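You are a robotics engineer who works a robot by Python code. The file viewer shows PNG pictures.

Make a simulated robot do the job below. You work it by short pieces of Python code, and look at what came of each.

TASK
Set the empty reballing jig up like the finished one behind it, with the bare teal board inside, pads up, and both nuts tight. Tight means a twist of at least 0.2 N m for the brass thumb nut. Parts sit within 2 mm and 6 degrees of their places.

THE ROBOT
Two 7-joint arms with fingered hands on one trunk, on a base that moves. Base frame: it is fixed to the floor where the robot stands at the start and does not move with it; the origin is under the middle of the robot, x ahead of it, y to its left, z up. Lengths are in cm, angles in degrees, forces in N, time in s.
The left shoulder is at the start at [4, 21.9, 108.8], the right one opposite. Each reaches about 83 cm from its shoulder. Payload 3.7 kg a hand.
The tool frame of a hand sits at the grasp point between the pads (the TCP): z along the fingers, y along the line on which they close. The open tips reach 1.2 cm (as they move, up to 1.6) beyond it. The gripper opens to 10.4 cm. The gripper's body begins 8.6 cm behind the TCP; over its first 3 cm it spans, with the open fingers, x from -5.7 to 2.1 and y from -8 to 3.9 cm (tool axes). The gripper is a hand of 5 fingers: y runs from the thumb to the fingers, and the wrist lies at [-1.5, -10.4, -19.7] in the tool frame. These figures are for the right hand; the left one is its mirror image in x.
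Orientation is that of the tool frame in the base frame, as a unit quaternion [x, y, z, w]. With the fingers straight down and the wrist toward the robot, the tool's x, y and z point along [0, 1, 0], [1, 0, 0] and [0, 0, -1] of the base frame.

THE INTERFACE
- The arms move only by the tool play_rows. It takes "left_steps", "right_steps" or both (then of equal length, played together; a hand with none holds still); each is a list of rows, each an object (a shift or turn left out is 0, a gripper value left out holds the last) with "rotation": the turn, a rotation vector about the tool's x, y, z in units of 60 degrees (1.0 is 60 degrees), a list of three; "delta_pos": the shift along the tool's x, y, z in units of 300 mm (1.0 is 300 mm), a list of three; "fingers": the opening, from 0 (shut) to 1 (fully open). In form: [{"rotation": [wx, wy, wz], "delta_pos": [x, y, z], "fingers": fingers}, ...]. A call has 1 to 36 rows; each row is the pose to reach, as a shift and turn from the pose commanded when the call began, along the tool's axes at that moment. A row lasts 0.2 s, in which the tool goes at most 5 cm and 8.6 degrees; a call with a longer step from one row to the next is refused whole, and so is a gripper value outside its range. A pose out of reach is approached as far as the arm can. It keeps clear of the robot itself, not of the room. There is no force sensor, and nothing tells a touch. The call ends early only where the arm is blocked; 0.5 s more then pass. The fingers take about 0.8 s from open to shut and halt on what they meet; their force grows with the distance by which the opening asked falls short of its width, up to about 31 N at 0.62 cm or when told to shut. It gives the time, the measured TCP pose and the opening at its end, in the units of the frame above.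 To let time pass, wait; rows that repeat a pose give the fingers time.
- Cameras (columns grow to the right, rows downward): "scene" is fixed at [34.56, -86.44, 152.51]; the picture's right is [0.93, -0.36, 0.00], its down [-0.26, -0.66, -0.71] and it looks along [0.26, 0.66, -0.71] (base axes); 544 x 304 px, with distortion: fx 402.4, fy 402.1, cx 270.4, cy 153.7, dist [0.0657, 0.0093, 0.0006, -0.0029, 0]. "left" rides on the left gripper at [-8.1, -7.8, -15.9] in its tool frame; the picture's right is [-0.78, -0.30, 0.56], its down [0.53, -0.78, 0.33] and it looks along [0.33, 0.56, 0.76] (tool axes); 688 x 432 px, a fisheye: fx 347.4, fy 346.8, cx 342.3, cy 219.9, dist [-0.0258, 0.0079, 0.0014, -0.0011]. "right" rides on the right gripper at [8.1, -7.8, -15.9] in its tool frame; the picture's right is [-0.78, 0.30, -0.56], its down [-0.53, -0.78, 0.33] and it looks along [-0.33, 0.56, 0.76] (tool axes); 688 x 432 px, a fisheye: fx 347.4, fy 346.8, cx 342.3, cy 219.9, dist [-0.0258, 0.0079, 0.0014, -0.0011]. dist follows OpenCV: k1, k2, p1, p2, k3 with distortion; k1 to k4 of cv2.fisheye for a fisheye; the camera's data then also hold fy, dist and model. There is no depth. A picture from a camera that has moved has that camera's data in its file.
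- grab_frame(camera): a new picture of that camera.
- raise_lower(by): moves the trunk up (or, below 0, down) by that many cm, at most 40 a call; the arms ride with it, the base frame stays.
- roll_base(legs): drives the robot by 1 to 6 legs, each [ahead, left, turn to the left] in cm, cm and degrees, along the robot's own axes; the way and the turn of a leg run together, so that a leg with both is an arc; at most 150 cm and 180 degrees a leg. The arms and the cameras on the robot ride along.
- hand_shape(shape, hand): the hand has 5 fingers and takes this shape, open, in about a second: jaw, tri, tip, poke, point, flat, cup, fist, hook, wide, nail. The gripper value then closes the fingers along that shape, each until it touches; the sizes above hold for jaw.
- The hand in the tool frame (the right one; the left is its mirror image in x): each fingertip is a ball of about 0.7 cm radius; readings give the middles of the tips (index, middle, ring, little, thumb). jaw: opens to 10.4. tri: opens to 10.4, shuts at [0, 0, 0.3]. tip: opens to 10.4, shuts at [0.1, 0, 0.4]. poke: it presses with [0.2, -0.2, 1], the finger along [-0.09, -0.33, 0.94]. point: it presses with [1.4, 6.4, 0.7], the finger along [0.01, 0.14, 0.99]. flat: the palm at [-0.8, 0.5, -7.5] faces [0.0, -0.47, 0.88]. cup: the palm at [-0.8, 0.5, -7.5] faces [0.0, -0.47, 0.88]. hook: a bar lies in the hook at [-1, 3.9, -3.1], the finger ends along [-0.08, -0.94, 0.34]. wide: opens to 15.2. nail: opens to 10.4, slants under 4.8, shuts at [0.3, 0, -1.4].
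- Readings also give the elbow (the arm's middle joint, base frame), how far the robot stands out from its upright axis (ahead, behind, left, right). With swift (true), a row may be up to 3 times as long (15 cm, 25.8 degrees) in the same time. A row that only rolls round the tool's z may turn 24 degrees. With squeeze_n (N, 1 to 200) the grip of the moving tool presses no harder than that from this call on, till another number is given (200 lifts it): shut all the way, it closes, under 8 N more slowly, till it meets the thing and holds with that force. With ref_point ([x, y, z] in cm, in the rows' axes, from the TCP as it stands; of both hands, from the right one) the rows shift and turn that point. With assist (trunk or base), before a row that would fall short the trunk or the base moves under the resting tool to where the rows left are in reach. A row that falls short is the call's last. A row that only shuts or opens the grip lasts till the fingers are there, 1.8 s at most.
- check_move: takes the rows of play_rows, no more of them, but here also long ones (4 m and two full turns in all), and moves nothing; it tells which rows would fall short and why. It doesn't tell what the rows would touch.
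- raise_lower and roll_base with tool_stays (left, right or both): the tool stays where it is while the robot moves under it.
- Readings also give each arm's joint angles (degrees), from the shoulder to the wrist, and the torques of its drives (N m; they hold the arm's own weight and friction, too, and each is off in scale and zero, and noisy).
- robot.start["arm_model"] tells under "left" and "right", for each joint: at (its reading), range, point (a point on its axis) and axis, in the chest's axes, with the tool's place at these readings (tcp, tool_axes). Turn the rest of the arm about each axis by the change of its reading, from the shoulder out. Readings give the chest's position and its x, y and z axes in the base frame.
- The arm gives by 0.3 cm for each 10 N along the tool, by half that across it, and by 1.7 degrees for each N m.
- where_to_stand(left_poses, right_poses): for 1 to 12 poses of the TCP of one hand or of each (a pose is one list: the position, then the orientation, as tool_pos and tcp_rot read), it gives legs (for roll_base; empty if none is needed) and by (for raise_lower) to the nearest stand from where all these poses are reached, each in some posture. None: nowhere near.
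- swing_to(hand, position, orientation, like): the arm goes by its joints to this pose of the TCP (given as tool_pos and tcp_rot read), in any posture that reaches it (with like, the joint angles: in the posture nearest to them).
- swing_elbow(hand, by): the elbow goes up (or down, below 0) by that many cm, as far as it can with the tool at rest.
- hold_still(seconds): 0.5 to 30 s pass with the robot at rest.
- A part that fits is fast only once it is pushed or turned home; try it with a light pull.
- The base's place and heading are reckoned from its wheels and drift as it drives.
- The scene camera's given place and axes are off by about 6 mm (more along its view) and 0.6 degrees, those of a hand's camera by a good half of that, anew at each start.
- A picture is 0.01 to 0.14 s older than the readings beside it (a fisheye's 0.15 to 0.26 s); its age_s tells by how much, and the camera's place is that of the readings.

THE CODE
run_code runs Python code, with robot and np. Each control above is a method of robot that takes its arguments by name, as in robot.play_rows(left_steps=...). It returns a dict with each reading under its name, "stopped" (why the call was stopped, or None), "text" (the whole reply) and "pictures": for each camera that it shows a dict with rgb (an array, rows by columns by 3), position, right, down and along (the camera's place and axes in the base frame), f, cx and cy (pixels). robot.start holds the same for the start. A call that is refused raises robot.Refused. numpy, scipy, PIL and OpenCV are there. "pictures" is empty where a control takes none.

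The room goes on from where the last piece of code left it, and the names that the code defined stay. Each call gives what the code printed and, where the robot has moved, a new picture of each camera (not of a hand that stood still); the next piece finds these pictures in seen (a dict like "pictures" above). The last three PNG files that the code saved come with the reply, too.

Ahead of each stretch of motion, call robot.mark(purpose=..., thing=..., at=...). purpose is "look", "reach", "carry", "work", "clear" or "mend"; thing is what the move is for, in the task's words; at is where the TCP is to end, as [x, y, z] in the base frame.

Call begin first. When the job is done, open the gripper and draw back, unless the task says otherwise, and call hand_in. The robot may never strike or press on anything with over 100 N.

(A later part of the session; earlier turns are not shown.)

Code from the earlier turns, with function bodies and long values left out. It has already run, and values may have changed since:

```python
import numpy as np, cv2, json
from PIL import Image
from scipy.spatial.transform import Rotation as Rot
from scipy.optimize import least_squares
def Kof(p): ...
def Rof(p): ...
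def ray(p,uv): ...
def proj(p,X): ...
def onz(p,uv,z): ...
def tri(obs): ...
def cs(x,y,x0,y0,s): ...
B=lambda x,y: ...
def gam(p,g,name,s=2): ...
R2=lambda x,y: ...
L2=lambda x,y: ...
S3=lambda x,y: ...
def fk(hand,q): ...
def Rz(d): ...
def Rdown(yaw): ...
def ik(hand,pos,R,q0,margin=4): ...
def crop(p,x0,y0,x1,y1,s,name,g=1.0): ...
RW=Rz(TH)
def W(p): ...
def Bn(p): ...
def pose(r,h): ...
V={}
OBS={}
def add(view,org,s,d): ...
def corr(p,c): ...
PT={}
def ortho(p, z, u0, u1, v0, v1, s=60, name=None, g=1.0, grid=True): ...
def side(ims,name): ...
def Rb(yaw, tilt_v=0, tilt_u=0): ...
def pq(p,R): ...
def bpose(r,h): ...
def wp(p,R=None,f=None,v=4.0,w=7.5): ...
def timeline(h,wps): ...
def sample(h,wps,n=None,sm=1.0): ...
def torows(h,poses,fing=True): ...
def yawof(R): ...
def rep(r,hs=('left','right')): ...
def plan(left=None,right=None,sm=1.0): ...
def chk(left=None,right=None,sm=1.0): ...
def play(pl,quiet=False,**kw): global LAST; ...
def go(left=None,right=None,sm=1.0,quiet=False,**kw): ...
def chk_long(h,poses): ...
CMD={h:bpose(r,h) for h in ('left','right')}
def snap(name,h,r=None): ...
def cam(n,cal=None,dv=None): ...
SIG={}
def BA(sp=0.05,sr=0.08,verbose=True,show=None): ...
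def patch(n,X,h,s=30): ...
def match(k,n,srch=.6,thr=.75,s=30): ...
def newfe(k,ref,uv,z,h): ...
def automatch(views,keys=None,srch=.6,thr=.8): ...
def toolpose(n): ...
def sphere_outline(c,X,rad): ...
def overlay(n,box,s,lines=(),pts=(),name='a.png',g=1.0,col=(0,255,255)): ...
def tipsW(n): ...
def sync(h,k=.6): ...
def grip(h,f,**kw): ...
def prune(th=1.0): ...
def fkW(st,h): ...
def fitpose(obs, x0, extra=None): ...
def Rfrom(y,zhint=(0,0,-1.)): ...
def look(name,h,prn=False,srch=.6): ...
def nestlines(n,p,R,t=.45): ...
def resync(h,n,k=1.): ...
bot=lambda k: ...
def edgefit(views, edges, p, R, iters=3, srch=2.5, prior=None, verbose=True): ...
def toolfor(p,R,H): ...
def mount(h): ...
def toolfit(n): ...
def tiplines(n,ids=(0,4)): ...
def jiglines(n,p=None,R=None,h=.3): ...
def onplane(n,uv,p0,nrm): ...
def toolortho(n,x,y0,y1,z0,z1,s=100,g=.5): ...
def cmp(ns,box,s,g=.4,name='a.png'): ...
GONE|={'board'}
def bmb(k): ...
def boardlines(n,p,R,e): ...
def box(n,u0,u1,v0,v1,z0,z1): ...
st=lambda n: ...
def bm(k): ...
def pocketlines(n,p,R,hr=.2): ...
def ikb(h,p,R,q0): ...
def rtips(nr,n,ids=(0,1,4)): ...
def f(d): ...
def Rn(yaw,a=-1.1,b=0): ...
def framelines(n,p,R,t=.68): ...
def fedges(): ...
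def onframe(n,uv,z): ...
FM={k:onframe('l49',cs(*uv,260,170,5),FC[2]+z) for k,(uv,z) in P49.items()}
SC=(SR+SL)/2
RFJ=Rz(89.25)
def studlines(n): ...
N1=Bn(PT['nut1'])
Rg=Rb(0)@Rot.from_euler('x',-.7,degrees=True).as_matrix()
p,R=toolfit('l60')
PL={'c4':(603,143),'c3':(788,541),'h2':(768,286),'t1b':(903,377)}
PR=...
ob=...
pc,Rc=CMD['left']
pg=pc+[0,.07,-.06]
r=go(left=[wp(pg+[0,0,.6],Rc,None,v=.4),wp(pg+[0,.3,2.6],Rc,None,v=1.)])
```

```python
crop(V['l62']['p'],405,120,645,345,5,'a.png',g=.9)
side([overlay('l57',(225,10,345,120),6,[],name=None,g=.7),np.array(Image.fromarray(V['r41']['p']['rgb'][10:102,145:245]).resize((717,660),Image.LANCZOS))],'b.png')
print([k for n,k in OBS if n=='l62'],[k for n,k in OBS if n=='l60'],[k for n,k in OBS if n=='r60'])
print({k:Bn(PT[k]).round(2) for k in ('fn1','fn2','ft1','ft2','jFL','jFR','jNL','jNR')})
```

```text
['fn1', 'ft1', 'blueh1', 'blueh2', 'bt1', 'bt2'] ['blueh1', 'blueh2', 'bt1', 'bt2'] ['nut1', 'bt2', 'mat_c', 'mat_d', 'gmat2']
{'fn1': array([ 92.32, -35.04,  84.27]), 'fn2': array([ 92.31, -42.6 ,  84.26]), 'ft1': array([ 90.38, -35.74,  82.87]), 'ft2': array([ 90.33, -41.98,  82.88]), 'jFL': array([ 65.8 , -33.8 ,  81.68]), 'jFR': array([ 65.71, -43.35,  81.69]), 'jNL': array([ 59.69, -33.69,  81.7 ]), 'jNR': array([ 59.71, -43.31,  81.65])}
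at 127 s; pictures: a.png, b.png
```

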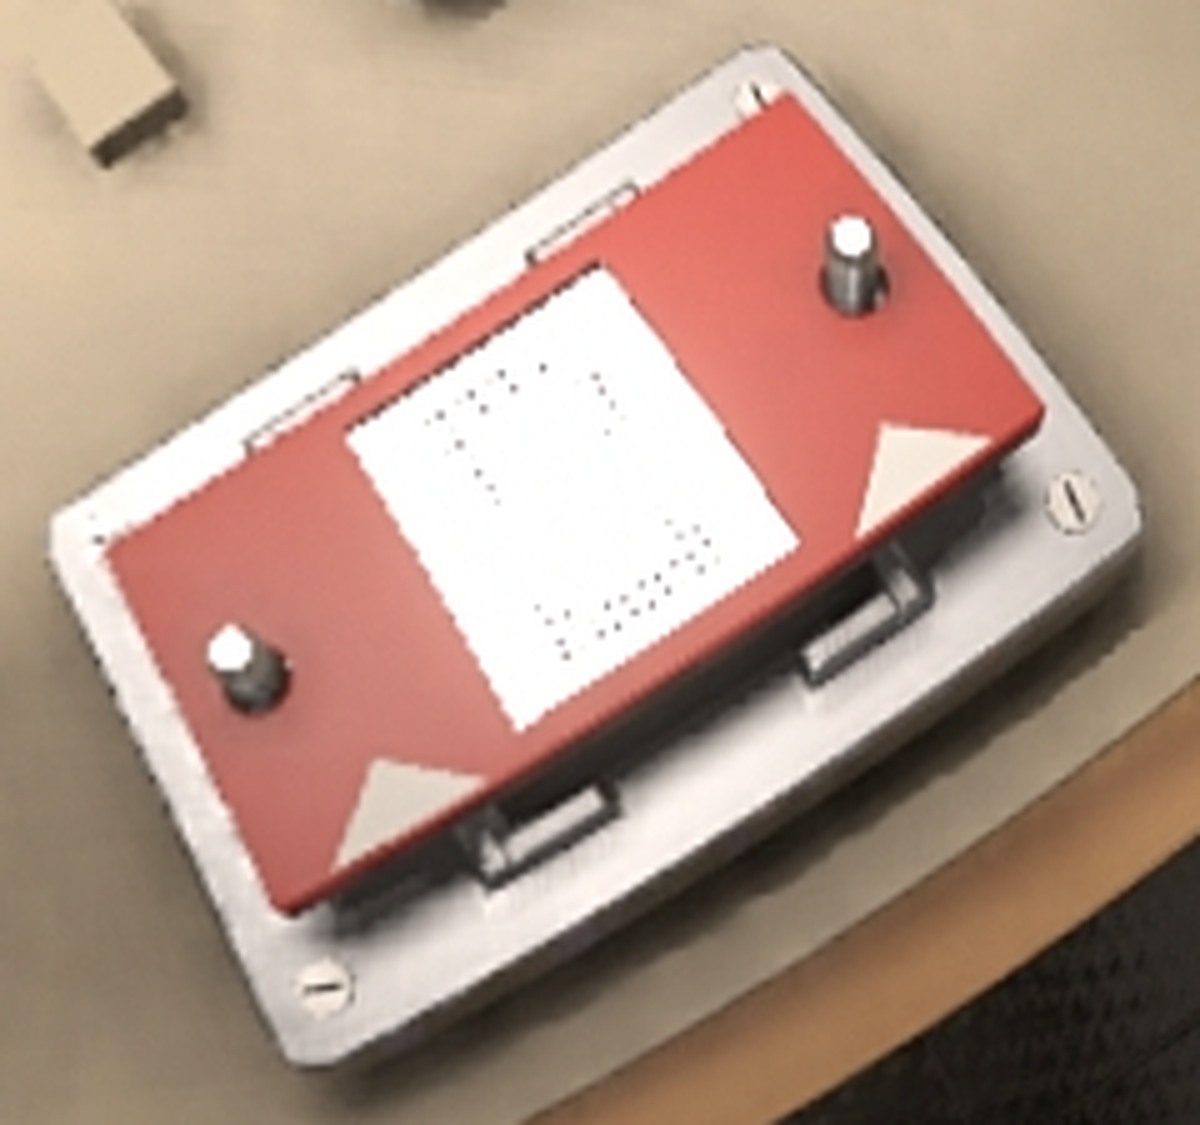

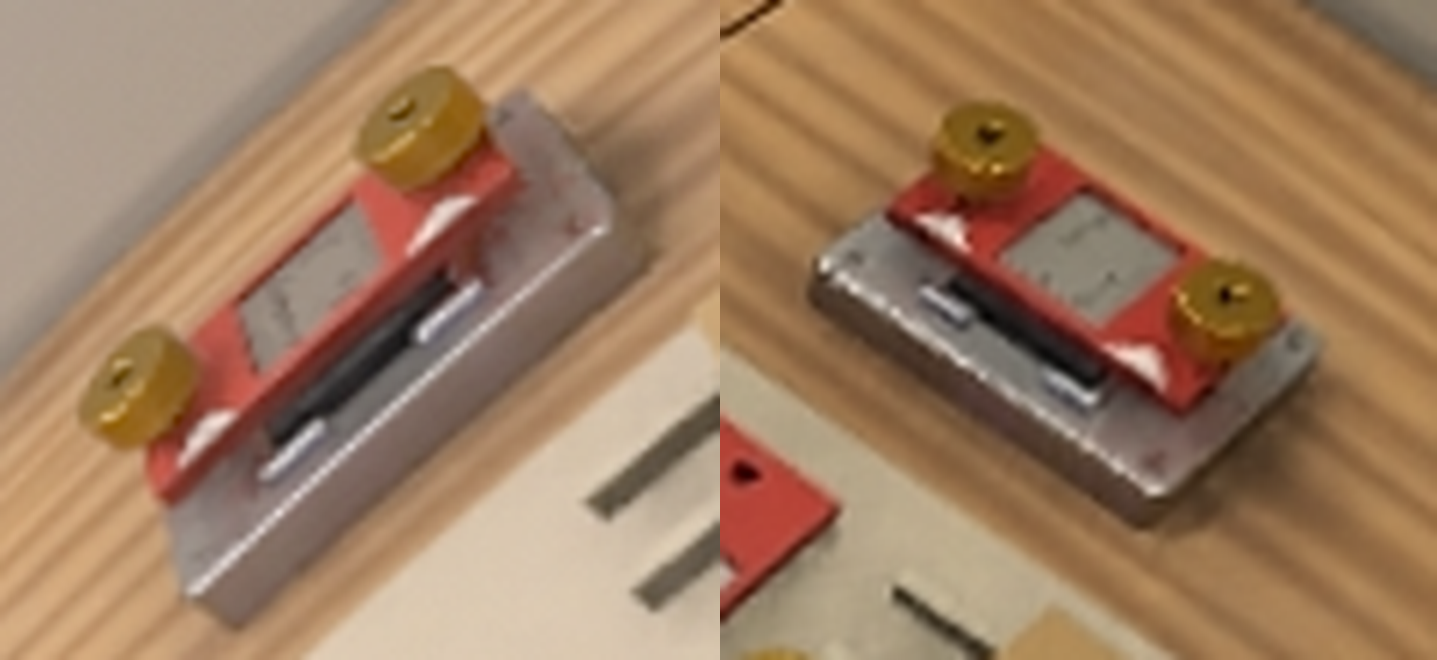

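```python
for n,k,uv in [('l62','jNL',cs(323,987,405,120,5)),('l62','jNR',cs(1073,502,405,120,5)),('r60','jNR',cs(150,537,270,60,7)),('r60','jFR',cs(527,905,270,60,7)),('l60','jNL',cs(850,634,280,190,5))]:
    print(n,k,(np.array(uv)-proj(cam(n),PT[k])[0]).round(1),end=' | '); OBS[n,k]=np.array(uv); SIG[n,k]=.3
BA(sp=.08,verbose=False); print()
FM['w4t']=FM['w1']*[-1,1,1]; FM['w3t']=FM['w2']*[-1,1,1]
PL={'c1':(790,90),'c2':(1045,410),'c4':(104,553),'c3':(280,906),'t1':(882,422),'t1b':(376,758),'w2':(800,544),'w3t':(520,733),'h':(853,283),'h2':(256,681)}
ob=[('l62',FM[k],np.array(cs(*uv,405,120,5))) for k,uv in PL.items()]+[('r60',FM[k],np.array(cs(*uv,270,60,7))) for k,uv in PR.items()]
pf,Rf,_=fitpose(ob,np.r_[SC[:2],82.85,0,0,89])
sc=717/100
for a,b in [((577,224),(1155,461)),((508,116),(1293,342))]:
    X,e=tri([(cam('l57'),np.array(cs(*a,225,10,6))),(cam('r41'),np.array(cs(b[0]-720,b[1],145,10,sc)))]); print(Bn(X),e)
for a,b in [((231,648),None)]: pass
X,e=tri([(cam('l62'),np.array(cs(851,235,405,120,5))),(cam('r60'),np.array(cs(493,573,270,60,7)))]); print('stud R',Bn(X),e)
print('stud L',Bn(onz(cam('l62'),np.array([cs(231,648,405,120,5)]),Bn(X)[2])[0]))
```

```text
l62 jNL [ 0.3 -2.7] | l62 jNR [ 0.5 -0.6] | r60 jNR [-0.4  0.3] | r60 jFR [-1.1  0.9] | l60 jNL [ 0.9 -3.5] | 
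pose [ 62.67 -38.55  82.98  -0.47  -0.1   89.45] res 2.25 0.78
[ 89.36 -43.62  81.41] [array([-0.4,  0.1]), array([0.1, 0.2])]
[ 95.24 -43.75  81.39] [array([-0.3,  0.1]), array([0.1, 0.2])]
stud R [ 62.69 -42.35  83.95] [array([0.1, 0.2]), array([0.1, 0.1])]
stud L [ 62.78 -34.78  83.95]
at 127 s; pictures: none, as the robot has not moved
```

```python
SR=np.array([62.69,-42.34,83.95]); SL=np.array([62.78,-34.74,83.95]); SC=(SR+SL)/2
def camfor(h,p,R,ref):
    m,Rm=mount(h); c=dict(cam(ref)); c['position']=W(p+R@m); c['right'],c['down'],c['along']=(RW@R@Rm).T; return c
for P,y in [((66,-21,86),-35),((68,-23,86),-45),((68,-23,87),-45),((68,-24,86),-55),((70,-24,86),-60)]:
    c=camfor('left',np.array(P,float),Rb(y),'l62'); print(P,y,Bn(c['position']).round(1),proj(c,W(SR)).round())
def nutlines(n,p,R,z=(0,1.0),r=1.3,hole=.33):
    t=np.linspace(0,2*np.pi,49); L=[np.c_[r*np.cos(t),r*np.sin(t),0*t-k] for k in z]+[np.c_[hole*np.cos(t),hole*np.sin(t),0*t]]
    return [proj(cam(n),W(p+Q@R.T)) for Q in L]
snap('r62','right'); look('r62','right')
p,R=toolfit('r62'); c=cam('r62')
a=overlay('r62',(300,250,370,310),12,[],name=None,g=.8)
b=overlay('l59',(475,20,545,80),12,[],name=None,g=.7)
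side([a,b],'a.png')
```

```text
(66, -21, 86) -35 [ 54.9 -23.  101.9] [[532.  31.]]
(68, -23, 86) -45 [ 56.8 -23.  101.9] [[509.  40.]]
(68, -23, 87) -45 [ 56.8 -23.  102.9] [[512.  50.]]
(68, -24, 86) -55 [ 56.9 -22.1 101.9] [[468.  45.]]
(70, -24, 86) -60 [ 59.1 -21.1 101.9] [[472.  39.]]
r62 4; 
drop l62 jNL 2.2; drop r60 jFR 1.1; drop l60 jNL 2.0; 
r62 tool [ 67.06 -52.98  85.99] dv [-0.01 -0.05 -0.09  0.    0.02 -0.05]
at 127 s; pictures: a.png
```

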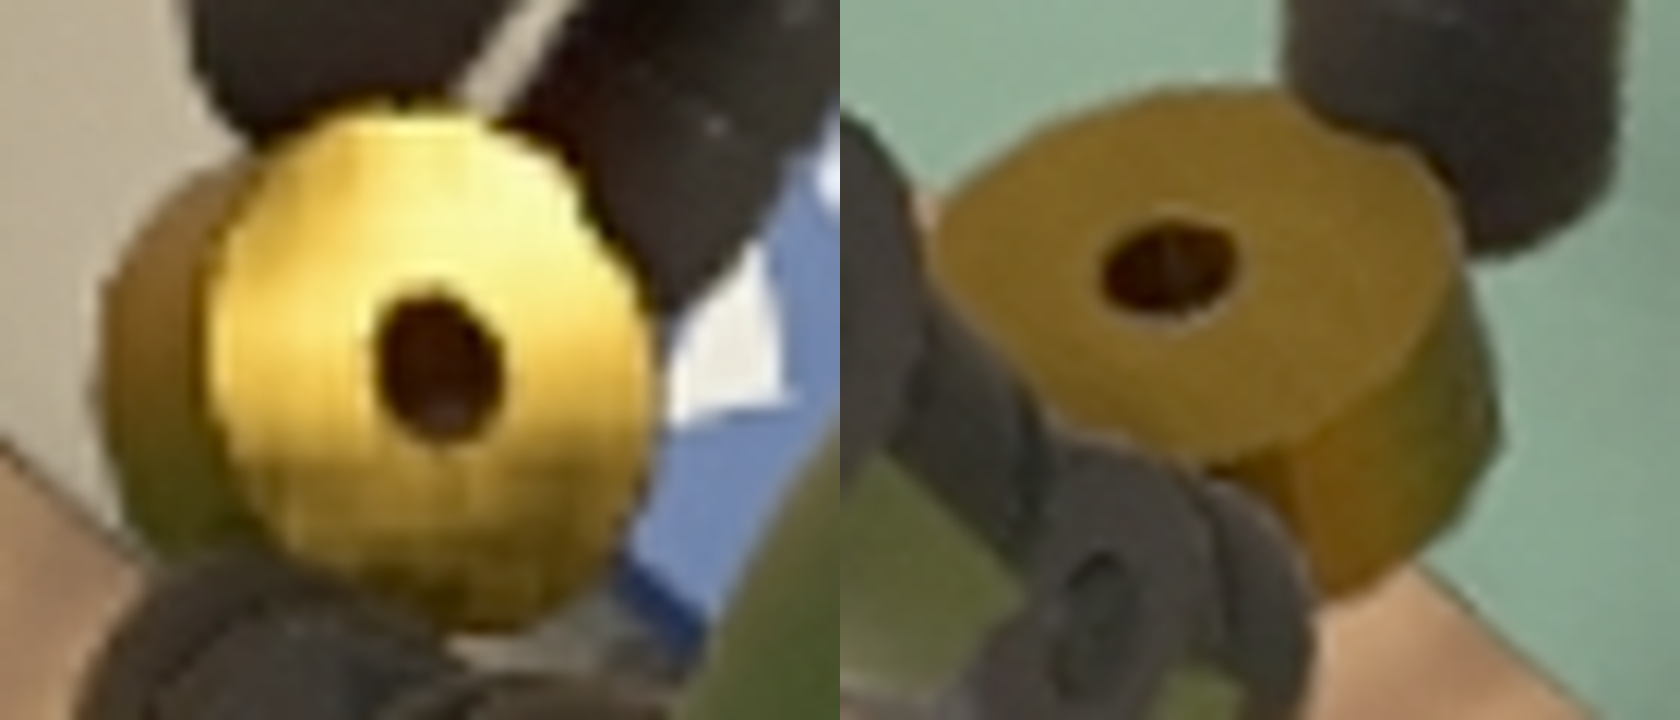

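```python
X,e=tri([(cam('r62'),np.array(cs(438,366,300,250,12))),(cam('l59'),np.array(cs(1171-840,269,475,20,12)))]); X=Bn(X); print(X,e)
p,R=toolfit('r62'); print('in tool',R.T@(X-p))
def nutfit(obs,p0,R0_,prior=(.15,3),shape=(1.3,.9),free=False):
    # obs: (view,kind,pixel); kind h=hole centre, t=top rim, b=bottom rim
    t=np.linspace(0,2*np.pi,721); C=np.c_[np.cos(t),np.sin(t),0*t]; cams={n:cam(n) for n,_,_ in obs}
    def f(x):
        Rr=Rot.from_rotvec(np.radians([x[3],x[4],0])).as_matrix()@R0_; P=p0+x[:3]; out=[]; rad,hh=shape[0]+x[5],shape[1]+x[6]; cache={}
        for n,k,uv in obs:
            if k=='h': out+=list((proj(cams[n],W(P))[0]-uv)*1.5)
            else:
                if (n,k) not in cache: cache[n,k]=proj(cams[n],W(P+(C*rad-[0,0,hh*(k=='b')])@Rr.T))
                U=cache[n,k]; i=np.linalg.norm(U[:-1]-uv,axis=1).argmin(); d=U[i+1]-U[i]; d/=np.linalg.norm(d); w=uv-U[i]; out.append(d[0]*w[1]-d[1]*w[0])
        return np.r_[out,x[:3]/prior[0]*.4,x[3:5]/prior[1]*.4,x[5:]/(.2 if free else .005)*.4]
    s=least_squares(f,np.zeros(7),diff_step=None,x_scale=[.1,.1,.1,1,1,.1,.1]); x=s.x
    Rr=Rot.from_rotvec(np.radians([x[3],x[4],0])).as_matrix()@R0_
    print('nut',p0+x[:3],'axis',np.degrees(Rr[:2,2]),'shape',np.array(shape)+x[5:],'res',np.abs(s.fun).max().round(2)); return p0+x[:3],Rr
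ob=[('r62','h',cs(438,366,300,250,12)),('l59','h',cs(331,269,475,20,12))]
ob+=[('r62','t',cs(*u,300,250,12)) for u in [(400,105),(300,135),(212,290),(208,380),(240,500),(490,632),(590,585),(655,430),(640,290),(560,160)]]
ob+=[('r62','b',cs(*u,300,250,12)) for u in [(200,180),(120,270),(98,380),(125,500)]]
ob+=[('l59','t',cs(u[0]-840,u[1],475,20,12)) for u in [(935,235),(1020,148),(1130,98),(1250,88),(1460,230),(1430,335),(1330,418),(1200,452)]]
ob+=[('l59','b',cs(u[0]-840,u[1],475,20,12)) for u in [(1500,440),(1450,530),(1340,598)]]
ob=[(n,k,np.array(u)) for n,k,u in ob]
pn_,Rn_=nutfit(ob,X,np.eye(3),free=True)
HN={'right':(R.T@(pn_-p),R.T@Rn_[:,2])}; print(HN)
side([overlay('r62',(300,250,370,310),12,nutlines('r62',pn_,Rn_,z=(0,.9)),name=None,g=.8),overlay('l59',(475,20,545,80),12,nutlines('l59',pn_,Rn_,z=(0,.9)),name=None,g=.7)],'a.png')
```

```text
[ 67.06 -52.84  86.16] [array([0.3, 0. ]), array([0.3, 0.2])]
in tool [-0.02  0.14 -0.18]
nut [ 67.05 -52.86  86.17] axis [ 1.91 -1.55] shape [1.25 0.97] res 0.84
{'right': (array([-0.02,  0.13, -0.19]), array([-0.03, -0.03, -1.  ]))}
at 127 s; pictures: a.png
```

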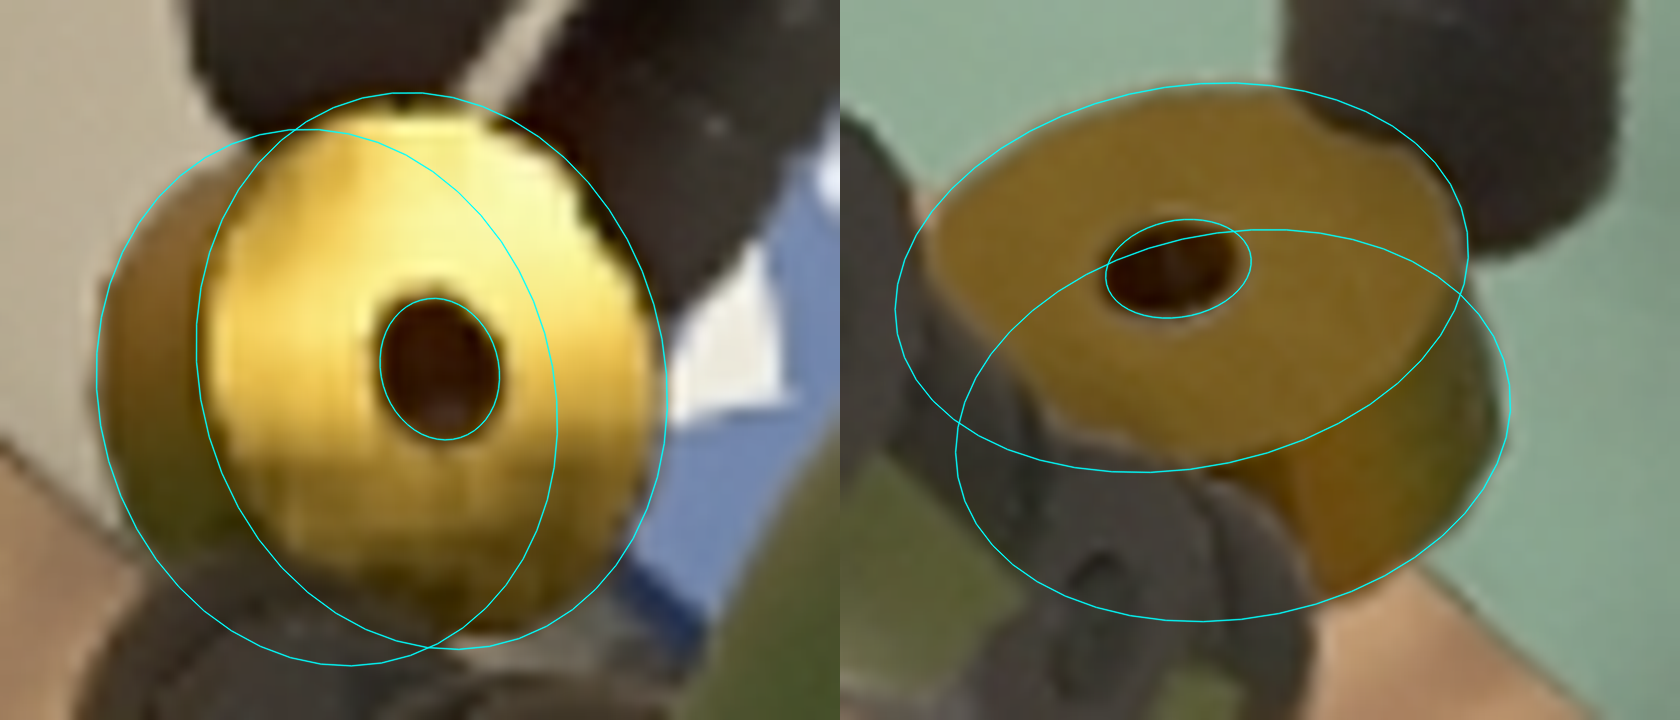

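```python
def alignR(ax,k=1.):
    # tool-frame rotation that brings the nut axis (tool frame, pointing up) to -z
    c=np.cross(ax,[0,0,-1.]); return Rot.from_rotvec(k*c).as_matrix()
ax=HN['right'][1]; AX={'right':(np.array([0,0,-1.])*.4+ax*.6)}; AX['right']/=np.linalg.norm(AX['right'])
def nutpose(h,S,zb,yaw):
    # tool pose with the nut's hub bottom at (S.xy,zb)
    R=Rb(yaw)@alignR(AX[h]); b=HN[h][0]-1.35*AX[h]
    return np.r_[S[:2],zb]-R@b,R
ph,Rh=nutpose('right',SR,84.4,165); print(ph,Rh@AX['right'])
Rw=[wp([63.4,-44,86.3],Rb(150),None,v=2.2),wp(ph,Rh,None,v=1.)]
Lw=[wp([65.5,-26.5,86.3],Rb(-15),None,v=2),wp([68,-23,87],Rb(-45),None,v=2)]
chk(Lw,Rw)
robot.mark(purpose='carry',thing='brass thumb nut',at=list(W(ph)))
r=go(Lw,Rw)
look('l63','left'); look('r63','right')
Image.fromarray(V['l63']['p']['rgb']).resize((1376,864),Image.LANCZOS).save('l.png')
Image.fromarray(V['r63']['p']['rgb']).resize((1376,864),Image.LANCZOS).save('r.png')
```

```text
[ 62.81 -42.39  85.57] [0. 0. 1.]
10 rows: every row is in reach
left fingertips at the last pose, as now bent (base frame): [[62.8, -37.0, 86.6], [64.2, -36.0, 86.6], [64.4, -33.3, 93.5], [65.3, -32.5, 94.0], [61.6, -33.8, 86.8]]
right fingertips at the last pose, as now bent (base frame): [[52.1, -53.3, 85.2], [52.8, -51.7, 85.3], [55.2, -51.2, 92.2], [55.9, -50.2, 92.6], [55.5, -53.9, 85.4]]
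t 129.9 stopped None
left [ 68.23 -22.98  86.94] err [ 0.23  0.02 -0.06] [ 0.05 -0.1  -0.1 ] yaw -45.1 w 2.17 
  q [96.9, 41.7, -101.5, 120.2, 66.1, -51.8, 43.0] tq [11.58, -0.52, 7.67, -0.69, -0.48, 0.65, 0.13] 
  tips [[-0.71, 1.69, 0.36], [0.89, 1.64, 0.38], [2.49, -0.41, -6.5], [3.71, -0.62, -6.94], [-0.16, -1.56, 0.28]]
right [ 62.81 -42.36  85.59] err [0.   0.03 0.02] [-0.05  0.39 -0.23] yaw 164.8 w 2.16 
  q [75.2, 35.3, -74.4, 93.9, 114.2, -106.5, -101.1] tq [14.4, 0.59, 6.27, 0.97, 0.75, -0.15, -0.02] 
  tips [[0.81, 1.56, 0.31], [-0.93, 1.69, 0.37], [-2.43, -0.42, -6.56], [-3.74, -0.61, -6.95], [0.14, -1.74, 0.28]]
l63 9; 

l63 tool [ 68.02 -22.99  87.01] dv [ 0.    0.09 -0.06 -0.05 -0.    0.  ]
r63 4; 

r63 tool [ 62.71 -42.22  85.59] dv [-0.12 -0.02 -0.12  0.06 -0.13 -0.09]
at 130 s; pictures: scene, right, left, l.png, r.png
```

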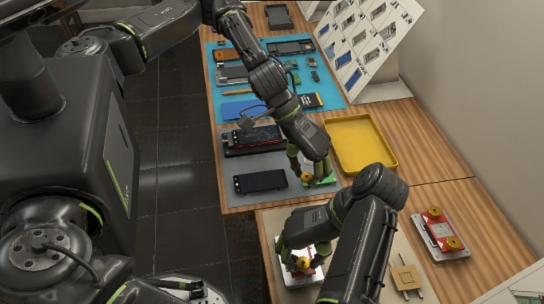

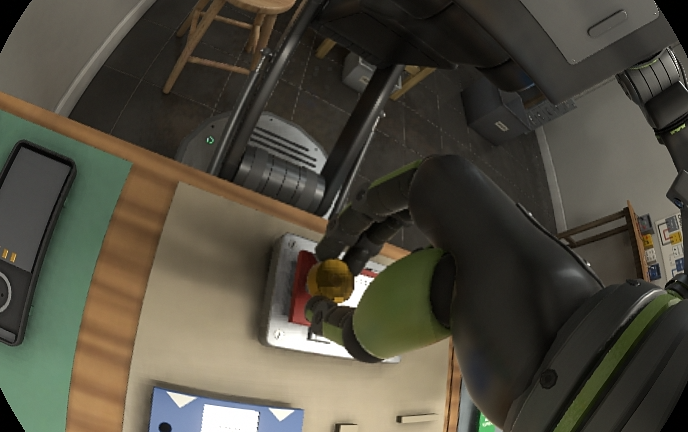

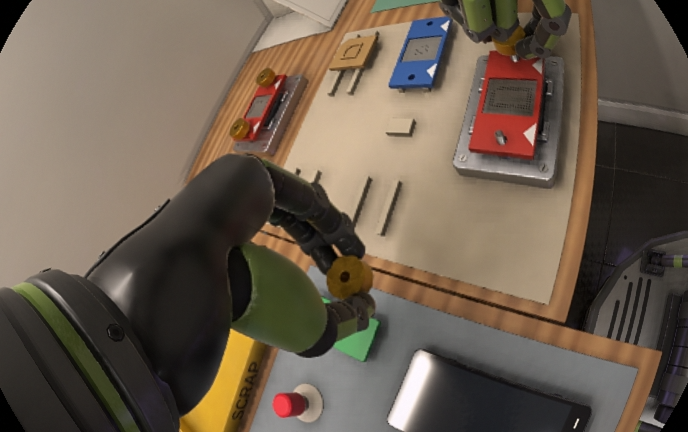

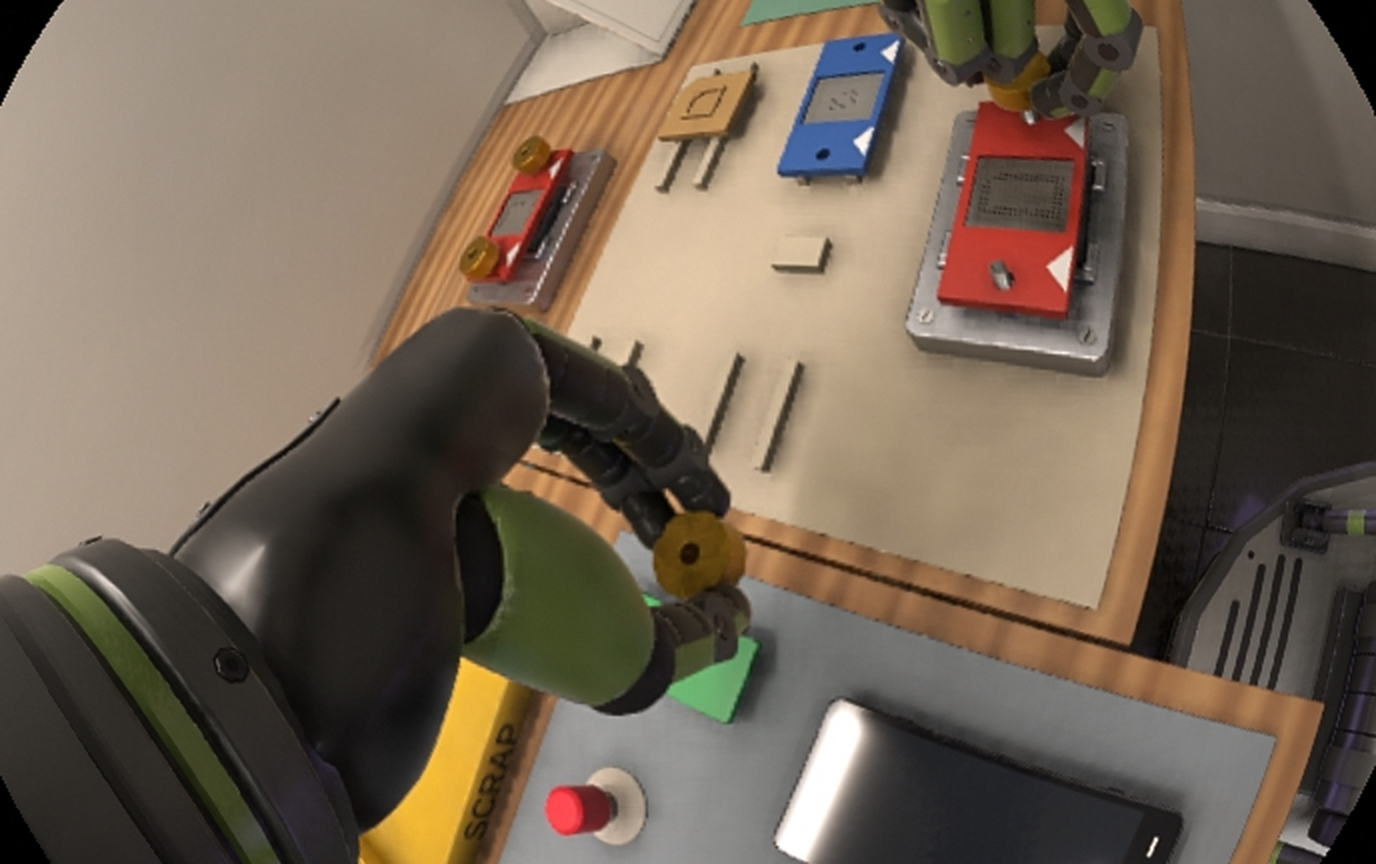

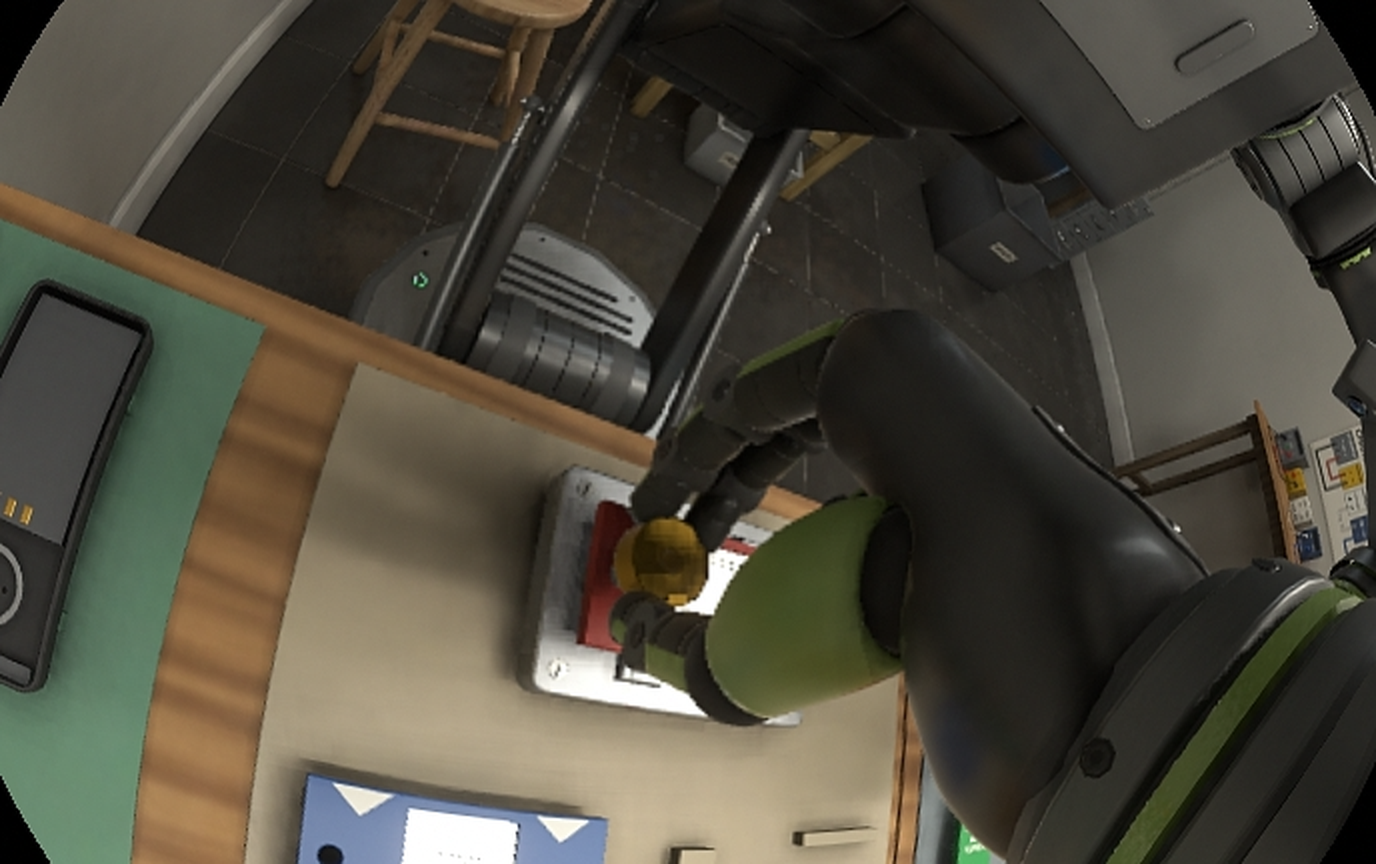

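```python
p,R=toolfit('r63'); pn_=p+R@HN['right'][0]; axw=R@AX['right']; print(pn_,axw, pn_-1.35*axw-SR)
Rn_=Rot.from_rotvec(np.cross([0,0,1],axw)).as_matrix()
PF=np.r_[SC[:2]+[-.03,-.02],83.0]
overlay('r63',(255,225,375,355),8,nutlines('r63',pn_,Rn_,z=(0,.97),r=1.25)+framelines('r63',PF,RFJ,t=.5)[:2],pts=[proj(cam('r63'),PT[k])[0] for k in ('jNR','jFR')],name='a.png',g=.6)
a=overlay('l63',(480,10,560,90),9,nutlines('l63',pn_,Rn_,z=(0,.97),r=1.25)+framelines('l63',PF,RFJ,t=.5)[:4],name=None,g=.6)
b=overlay('l63',(480,10,560,90),9,[],name=None,g=.6); side([a,b],'b.png')
overlay('l63',(445,40,575,195),7,framelines('l63',PF,RFJ,t=.5)[:4],pts=[proj(cam('l63'),PT[k])[0] for k in ('jNR','jFR','jNL','jFL')]+list(proj(cam('l63'),W([SR,SL]))),name='c.png',g=.6);
```

```text
[ 62.59 -42.17  85.78] [0.01 0.01 1.  ] [-0.11  0.16  0.48]
at 130 s; pictures: a.png, b.png, c.png
```

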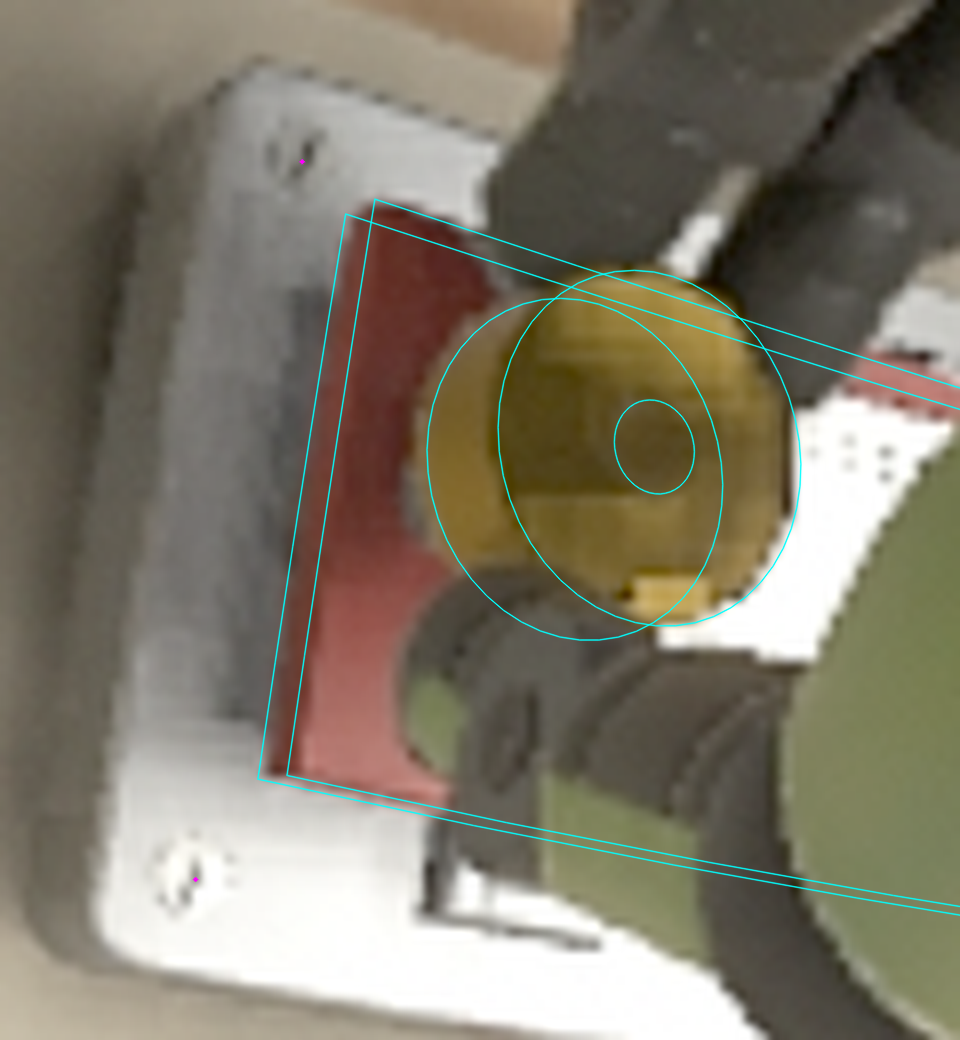

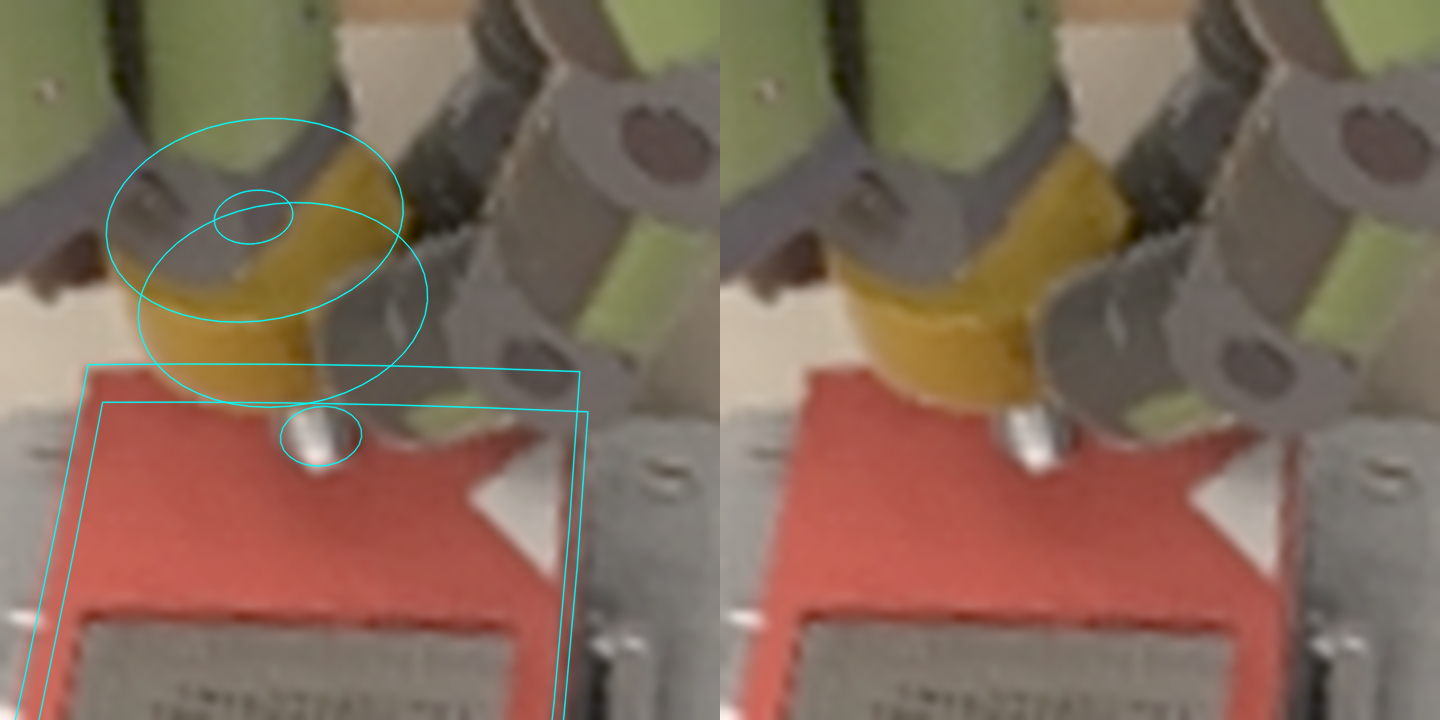

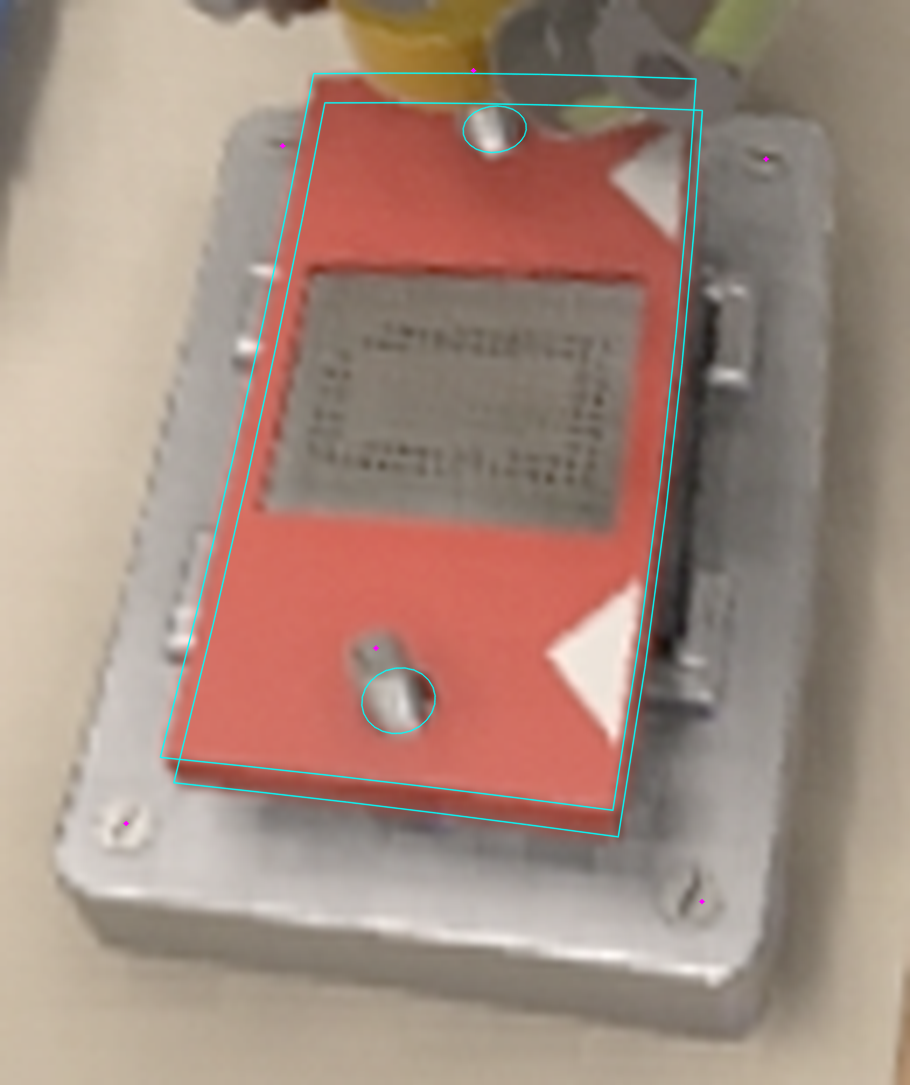

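```python
for n,k,uv in [('r63','jNR',cs(298,153,255,225,8)),('r63','jFR',cs(195,876,255,225,8)),('l63','jNR',cs(765,160,445,40,7)),('l63','jFL',cs(125,825,445,40,7)),('l63','jNL',cs(693,897,445,40,7)),('l62','jNL',cs(323,987,405,120,5)),('l60','jNL',cs(850,634,280,190,5))]:
    OBS[n,k]=np.array(uv); SIG[n,k]=.3
for k in [k for k in OBS if k[1]=='jNL' and k[0] not in ('l63','l62','l60')]: SIG[k]=1.
BA(sp=.08,verbose=False); print({k:Bn(PT[k]).round(2) for k in ('jFL','jFR','jNL','jNR')})
X,e=tri([(cam('l62'),np.array(cs(851,235,405,120,5))),(cam('r60'),np.array(cs(493,573,270,60,7)))]); print('stud R',Bn(X),e)
X,e=tri([(cam('l62'),np.array(cs(231,648,405,120,5))),(cam('l63'),np.array(cs(375,653,445,40,7)))]); print('stud L',Bn(X),e)
ob=[('r63','t',cs(*u,255,225,8)) for u in [(630,266),(735,310),(795,430),(790,520),(730,605),(670,622)]]+[('r63','b',cs(*u,255,225,8)) for u in [(415,440),(430,540),(470,315)]]
ob+=[('l63','t',cs(u[0]-720,u[1],480,10,9)) for u in [(1080,150),(1128,215),(950,318),(880,308),(840,275)]]+[('l63','b',cs(u[0]-720,u[1],480,10,9)) for u in [(870,355),(930,398),(1000,410)]]
ob=[(n,k,np.array(u)) for n,k,u in ob]
p,R=toolfit('r63'); print(p,p+R@HN['right'][0])
pn_,Rn_=nutfit(ob,p+R@HN['right'][0],np.eye(3),shape=(1.25,.97),prior=(.1,2))
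print('hub bottom - stud',pn_-1.35*Rn_[:,2]-SR)
print('stud base',Bn(onz(cam('l63'),np.array([cs(1037-720,441,480,10,9)]),83.0)[0]))
```

```text
{'jFL': array([ 65.8 , -33.79,  81.7 ]), 'jFR': array([ 65.7 , -43.33,  81.7 ]), 'jNL': array([ 59.75, -33.69,  81.74]), 'jNR': array([ 59.7 , -43.3 ,  81.65])}
stud R [ 62.69 -42.34  83.96] [array([0.1, 0.2]), array([0.1, 0.1])]
stud L [ 62.81 -34.75  83.85] [array([0.1, 0.2]), array([-0.1, -0.1])]
[ 62.73 -42.22  85.59] [ 62.61 -42.17  85.77]
nut [ 62.58 -42.22  85.71] axis [ 1.46 -2.15] shape [1.26 0.97] res 0.94
hub bottom - stud [-0.14  0.17  0.41]
stud base [ 62.68 -42.3   83.  ]
at 130 s; pictures: none, as the robot has not moved
```

```python
pc,Rc=CMD['right']
p1=pc+[.12,-.15,-.12]; p2=pc+[.12,-.15,-.36]
r=play({'right':[(p1,Rc,None),(p2,Rc,None)]})
def track(n,ref,keys,h=6):
    # carry hand-picked observations over from a similar view by image matching
    a=V[ref]['p']['rgb']; b=V[n]['p']['rgb']
    for k in keys:
        if (ref,k) not in OBS or (n,k) in OBS: continue
        u=OBS[ref,k]; g=proj(cam(n),PT[k])[0]+(u-proj(cam(ref),PT[k])[0]); s=4
        def pat(im,c,w): 
            xs=np.arange(-w*s,w*s+1)/s; mx,my=np.meshgrid(c[0]+xs,c[1]+xs); return cv2.remap(im,mx.astype(np.float32),my.astype(np.float32),cv2.INTER_CUBIC)
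        m=cv2.matchTemplate(pat(b,g,h+5),pat(a,u,h),cv2.TM_CCOEFF_NORMED); _,mx,_,(x,y)=cv2.minMaxLoc(m)
        if mx>.7: OBS[n,k]=g+(np.array([x,y])-5*s)/s; SIG[n,k]=.3
    BA(sp=.08,verbose=False)
look('r64','right'); track('r64','r63',['jNR','jFR'],8); look('l64','left'); track('l64','l63',['jNR','jFL','jNL'])
p63,R63=toolfit('r63'); HN['right']=(R63.T@(pn_-p63),R63.T@Rn_[:,2]); print(HN)
def nutest(h,n):
    p,R=toolfit(n); a=R@HN[h][1]; return p+R@HN[h][0],Rot.from_rotvec(np.cross([0,0,1],a)).as_matrix()
pn_,Rn_=nutest('right','r64'); print('hub bottom - stud',pn_-1.35*Rn_[:,2]-SR)
a=overlay('r64',(295,245,375,325),9,nutlines('r64',pn_,Rn_,z=(0,.97),r=1.25),name=None,g=.6)
b=overlay('l64',(480,10,560,90),9,nutlines('l64',pn_,Rn_,z=(0,.97),r=1.25),name=None,g=.6); side([a,b],'a.png')
```

```text
t 130.6 stopped None
right [ 62.98 -42.5   85.16] err [ 0.05  0.04 -0.05] [-0.05  0.39 -0.39] yaw 164.6 w 2.15 
  q [78.4, 35.9, -78.9, 93.4, 116.3, -104.0, -102.7] tq [14.71, 0.82, 6.37, 0.41, 0.85, -0.12, -0.05] 
  tips [[0.81, 1.56, 0.31], [-0.93, 1.69, 0.37], [-2.43, -0.42, -6.56], [-3.74, -0.61, -6.95], [-0.02, -1.66, 0.27]]
r64 4; 
drop l9 jNL 1.8; drop l10 jNL 1.7; drop l11 jNL 1.6; 
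r64 tool [ 62.83 -42.41  85.34] dv [-0.06 -0.12 -0.11  0.07 -0.07  0.02]
l64 11; 
drop l41 jNL 1.1; drop l47 jNL 1.2; drop l50 jNL 1.1; drop r64 jFR 1.3; 
l64 tool [ 68.   -23.03  86.96] dv [ 0.06  0.06 -0.03 -0.07 -0.01 -0.02]
{'right': (array([ 0.06,  0.14, -0.13]), array([ 0.02, -0.05, -1.  ]))}
hub bottom - stud [-0.04 -0.04  0.17]
at 131 s; pictures: scene, right, a.png
```

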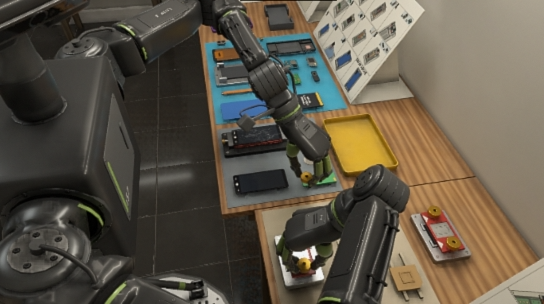

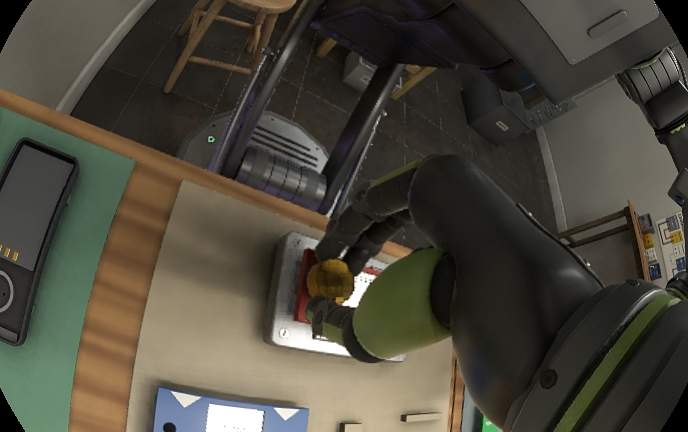

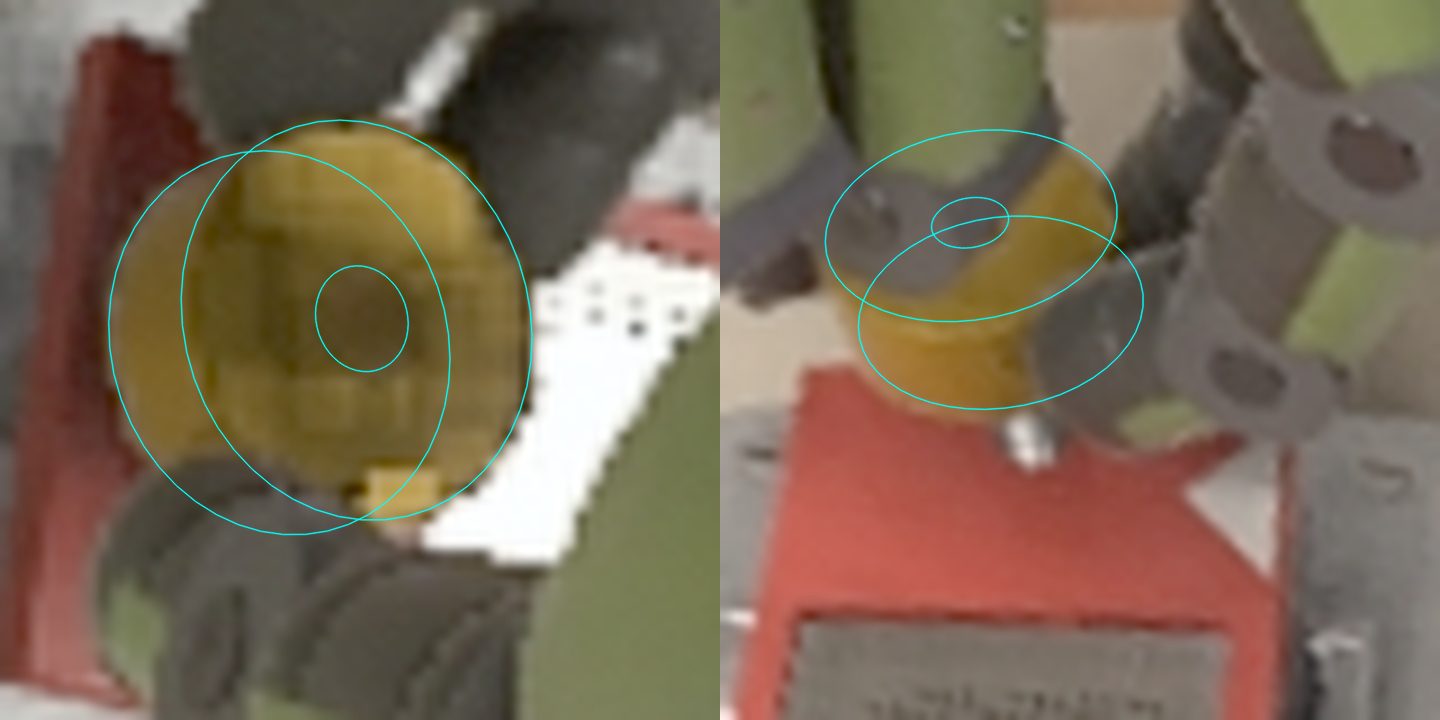

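```python
pc,Rc=CMD['right']
r=play({'right':[(pc+[0,0,-.18],Rc,None),(pc+[0,0,-.36],Rc,None)]})
look('r65','right'); track('r65','r63',['jNR','jFR'],8); look('l65','left'); track('l65','l63',['jNR','jFL','jNL'])
pn_,Rn_=nutest('right','r65'); print('hub bottom - stud',pn_-1.35*Rn_[:,2]-SR, fkW(r,'right')[0])
a=overlay('r65',(295,245,375,325),9,nutlines('r65',pn_,Rn_,z=(0,.97),r=1.25),name=None,g=.6)
b=overlay('l65',(480,10,560,90),9,nutlines('l65',pn_,Rn_,z=(0,.97),r=1.25),name=None,g=.6); side([a,b],'a.png')
```

```text
t 131.5 stopped None
right [ 62.85 -42.47  84.78] err [-0.09  0.06 -0.07] [-0.05  0.39 -0.39] yaw 164.6 w 2.15 
  q [77.9, 36.0, -79.0, 93.4, 115.8, -103.8, -103.0] tq [14.7, 0.21, 6.24, 0.52, 0.61, -0.22, 0.0] 
  tips [[0.81, 1.56, 0.31], [-0.93, 1.69, 0.37], [-2.43, -0.42, -6.56], [-3.74, -0.61, -6.95], [-0.02, -1.66, 0.27]]
r65 4; 
drop l49 jNL 1.1; drop l52 jNL 1.0; drop r56 jNR 1.0; 
r65 tool [ 62.85 -42.4   84.9 ] dv [-0.01  0.01 -0.02 -0.01 -0.01  0.03]
l65 11; 
drop l46 jNL 1.0; drop r65 jNR 1.1; drop r65 jFR 1.5; 
l65 tool [ 67.99 -23.01  86.95] dv [ 0.07  0.06 -0.03 -0.08 -0.01 -0.03]
hub bottom - stud [-0.02 -0.03 -0.27] [ 62.94 -42.38  85.01]
at 131 s; pictures: scene, right, a.png
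```

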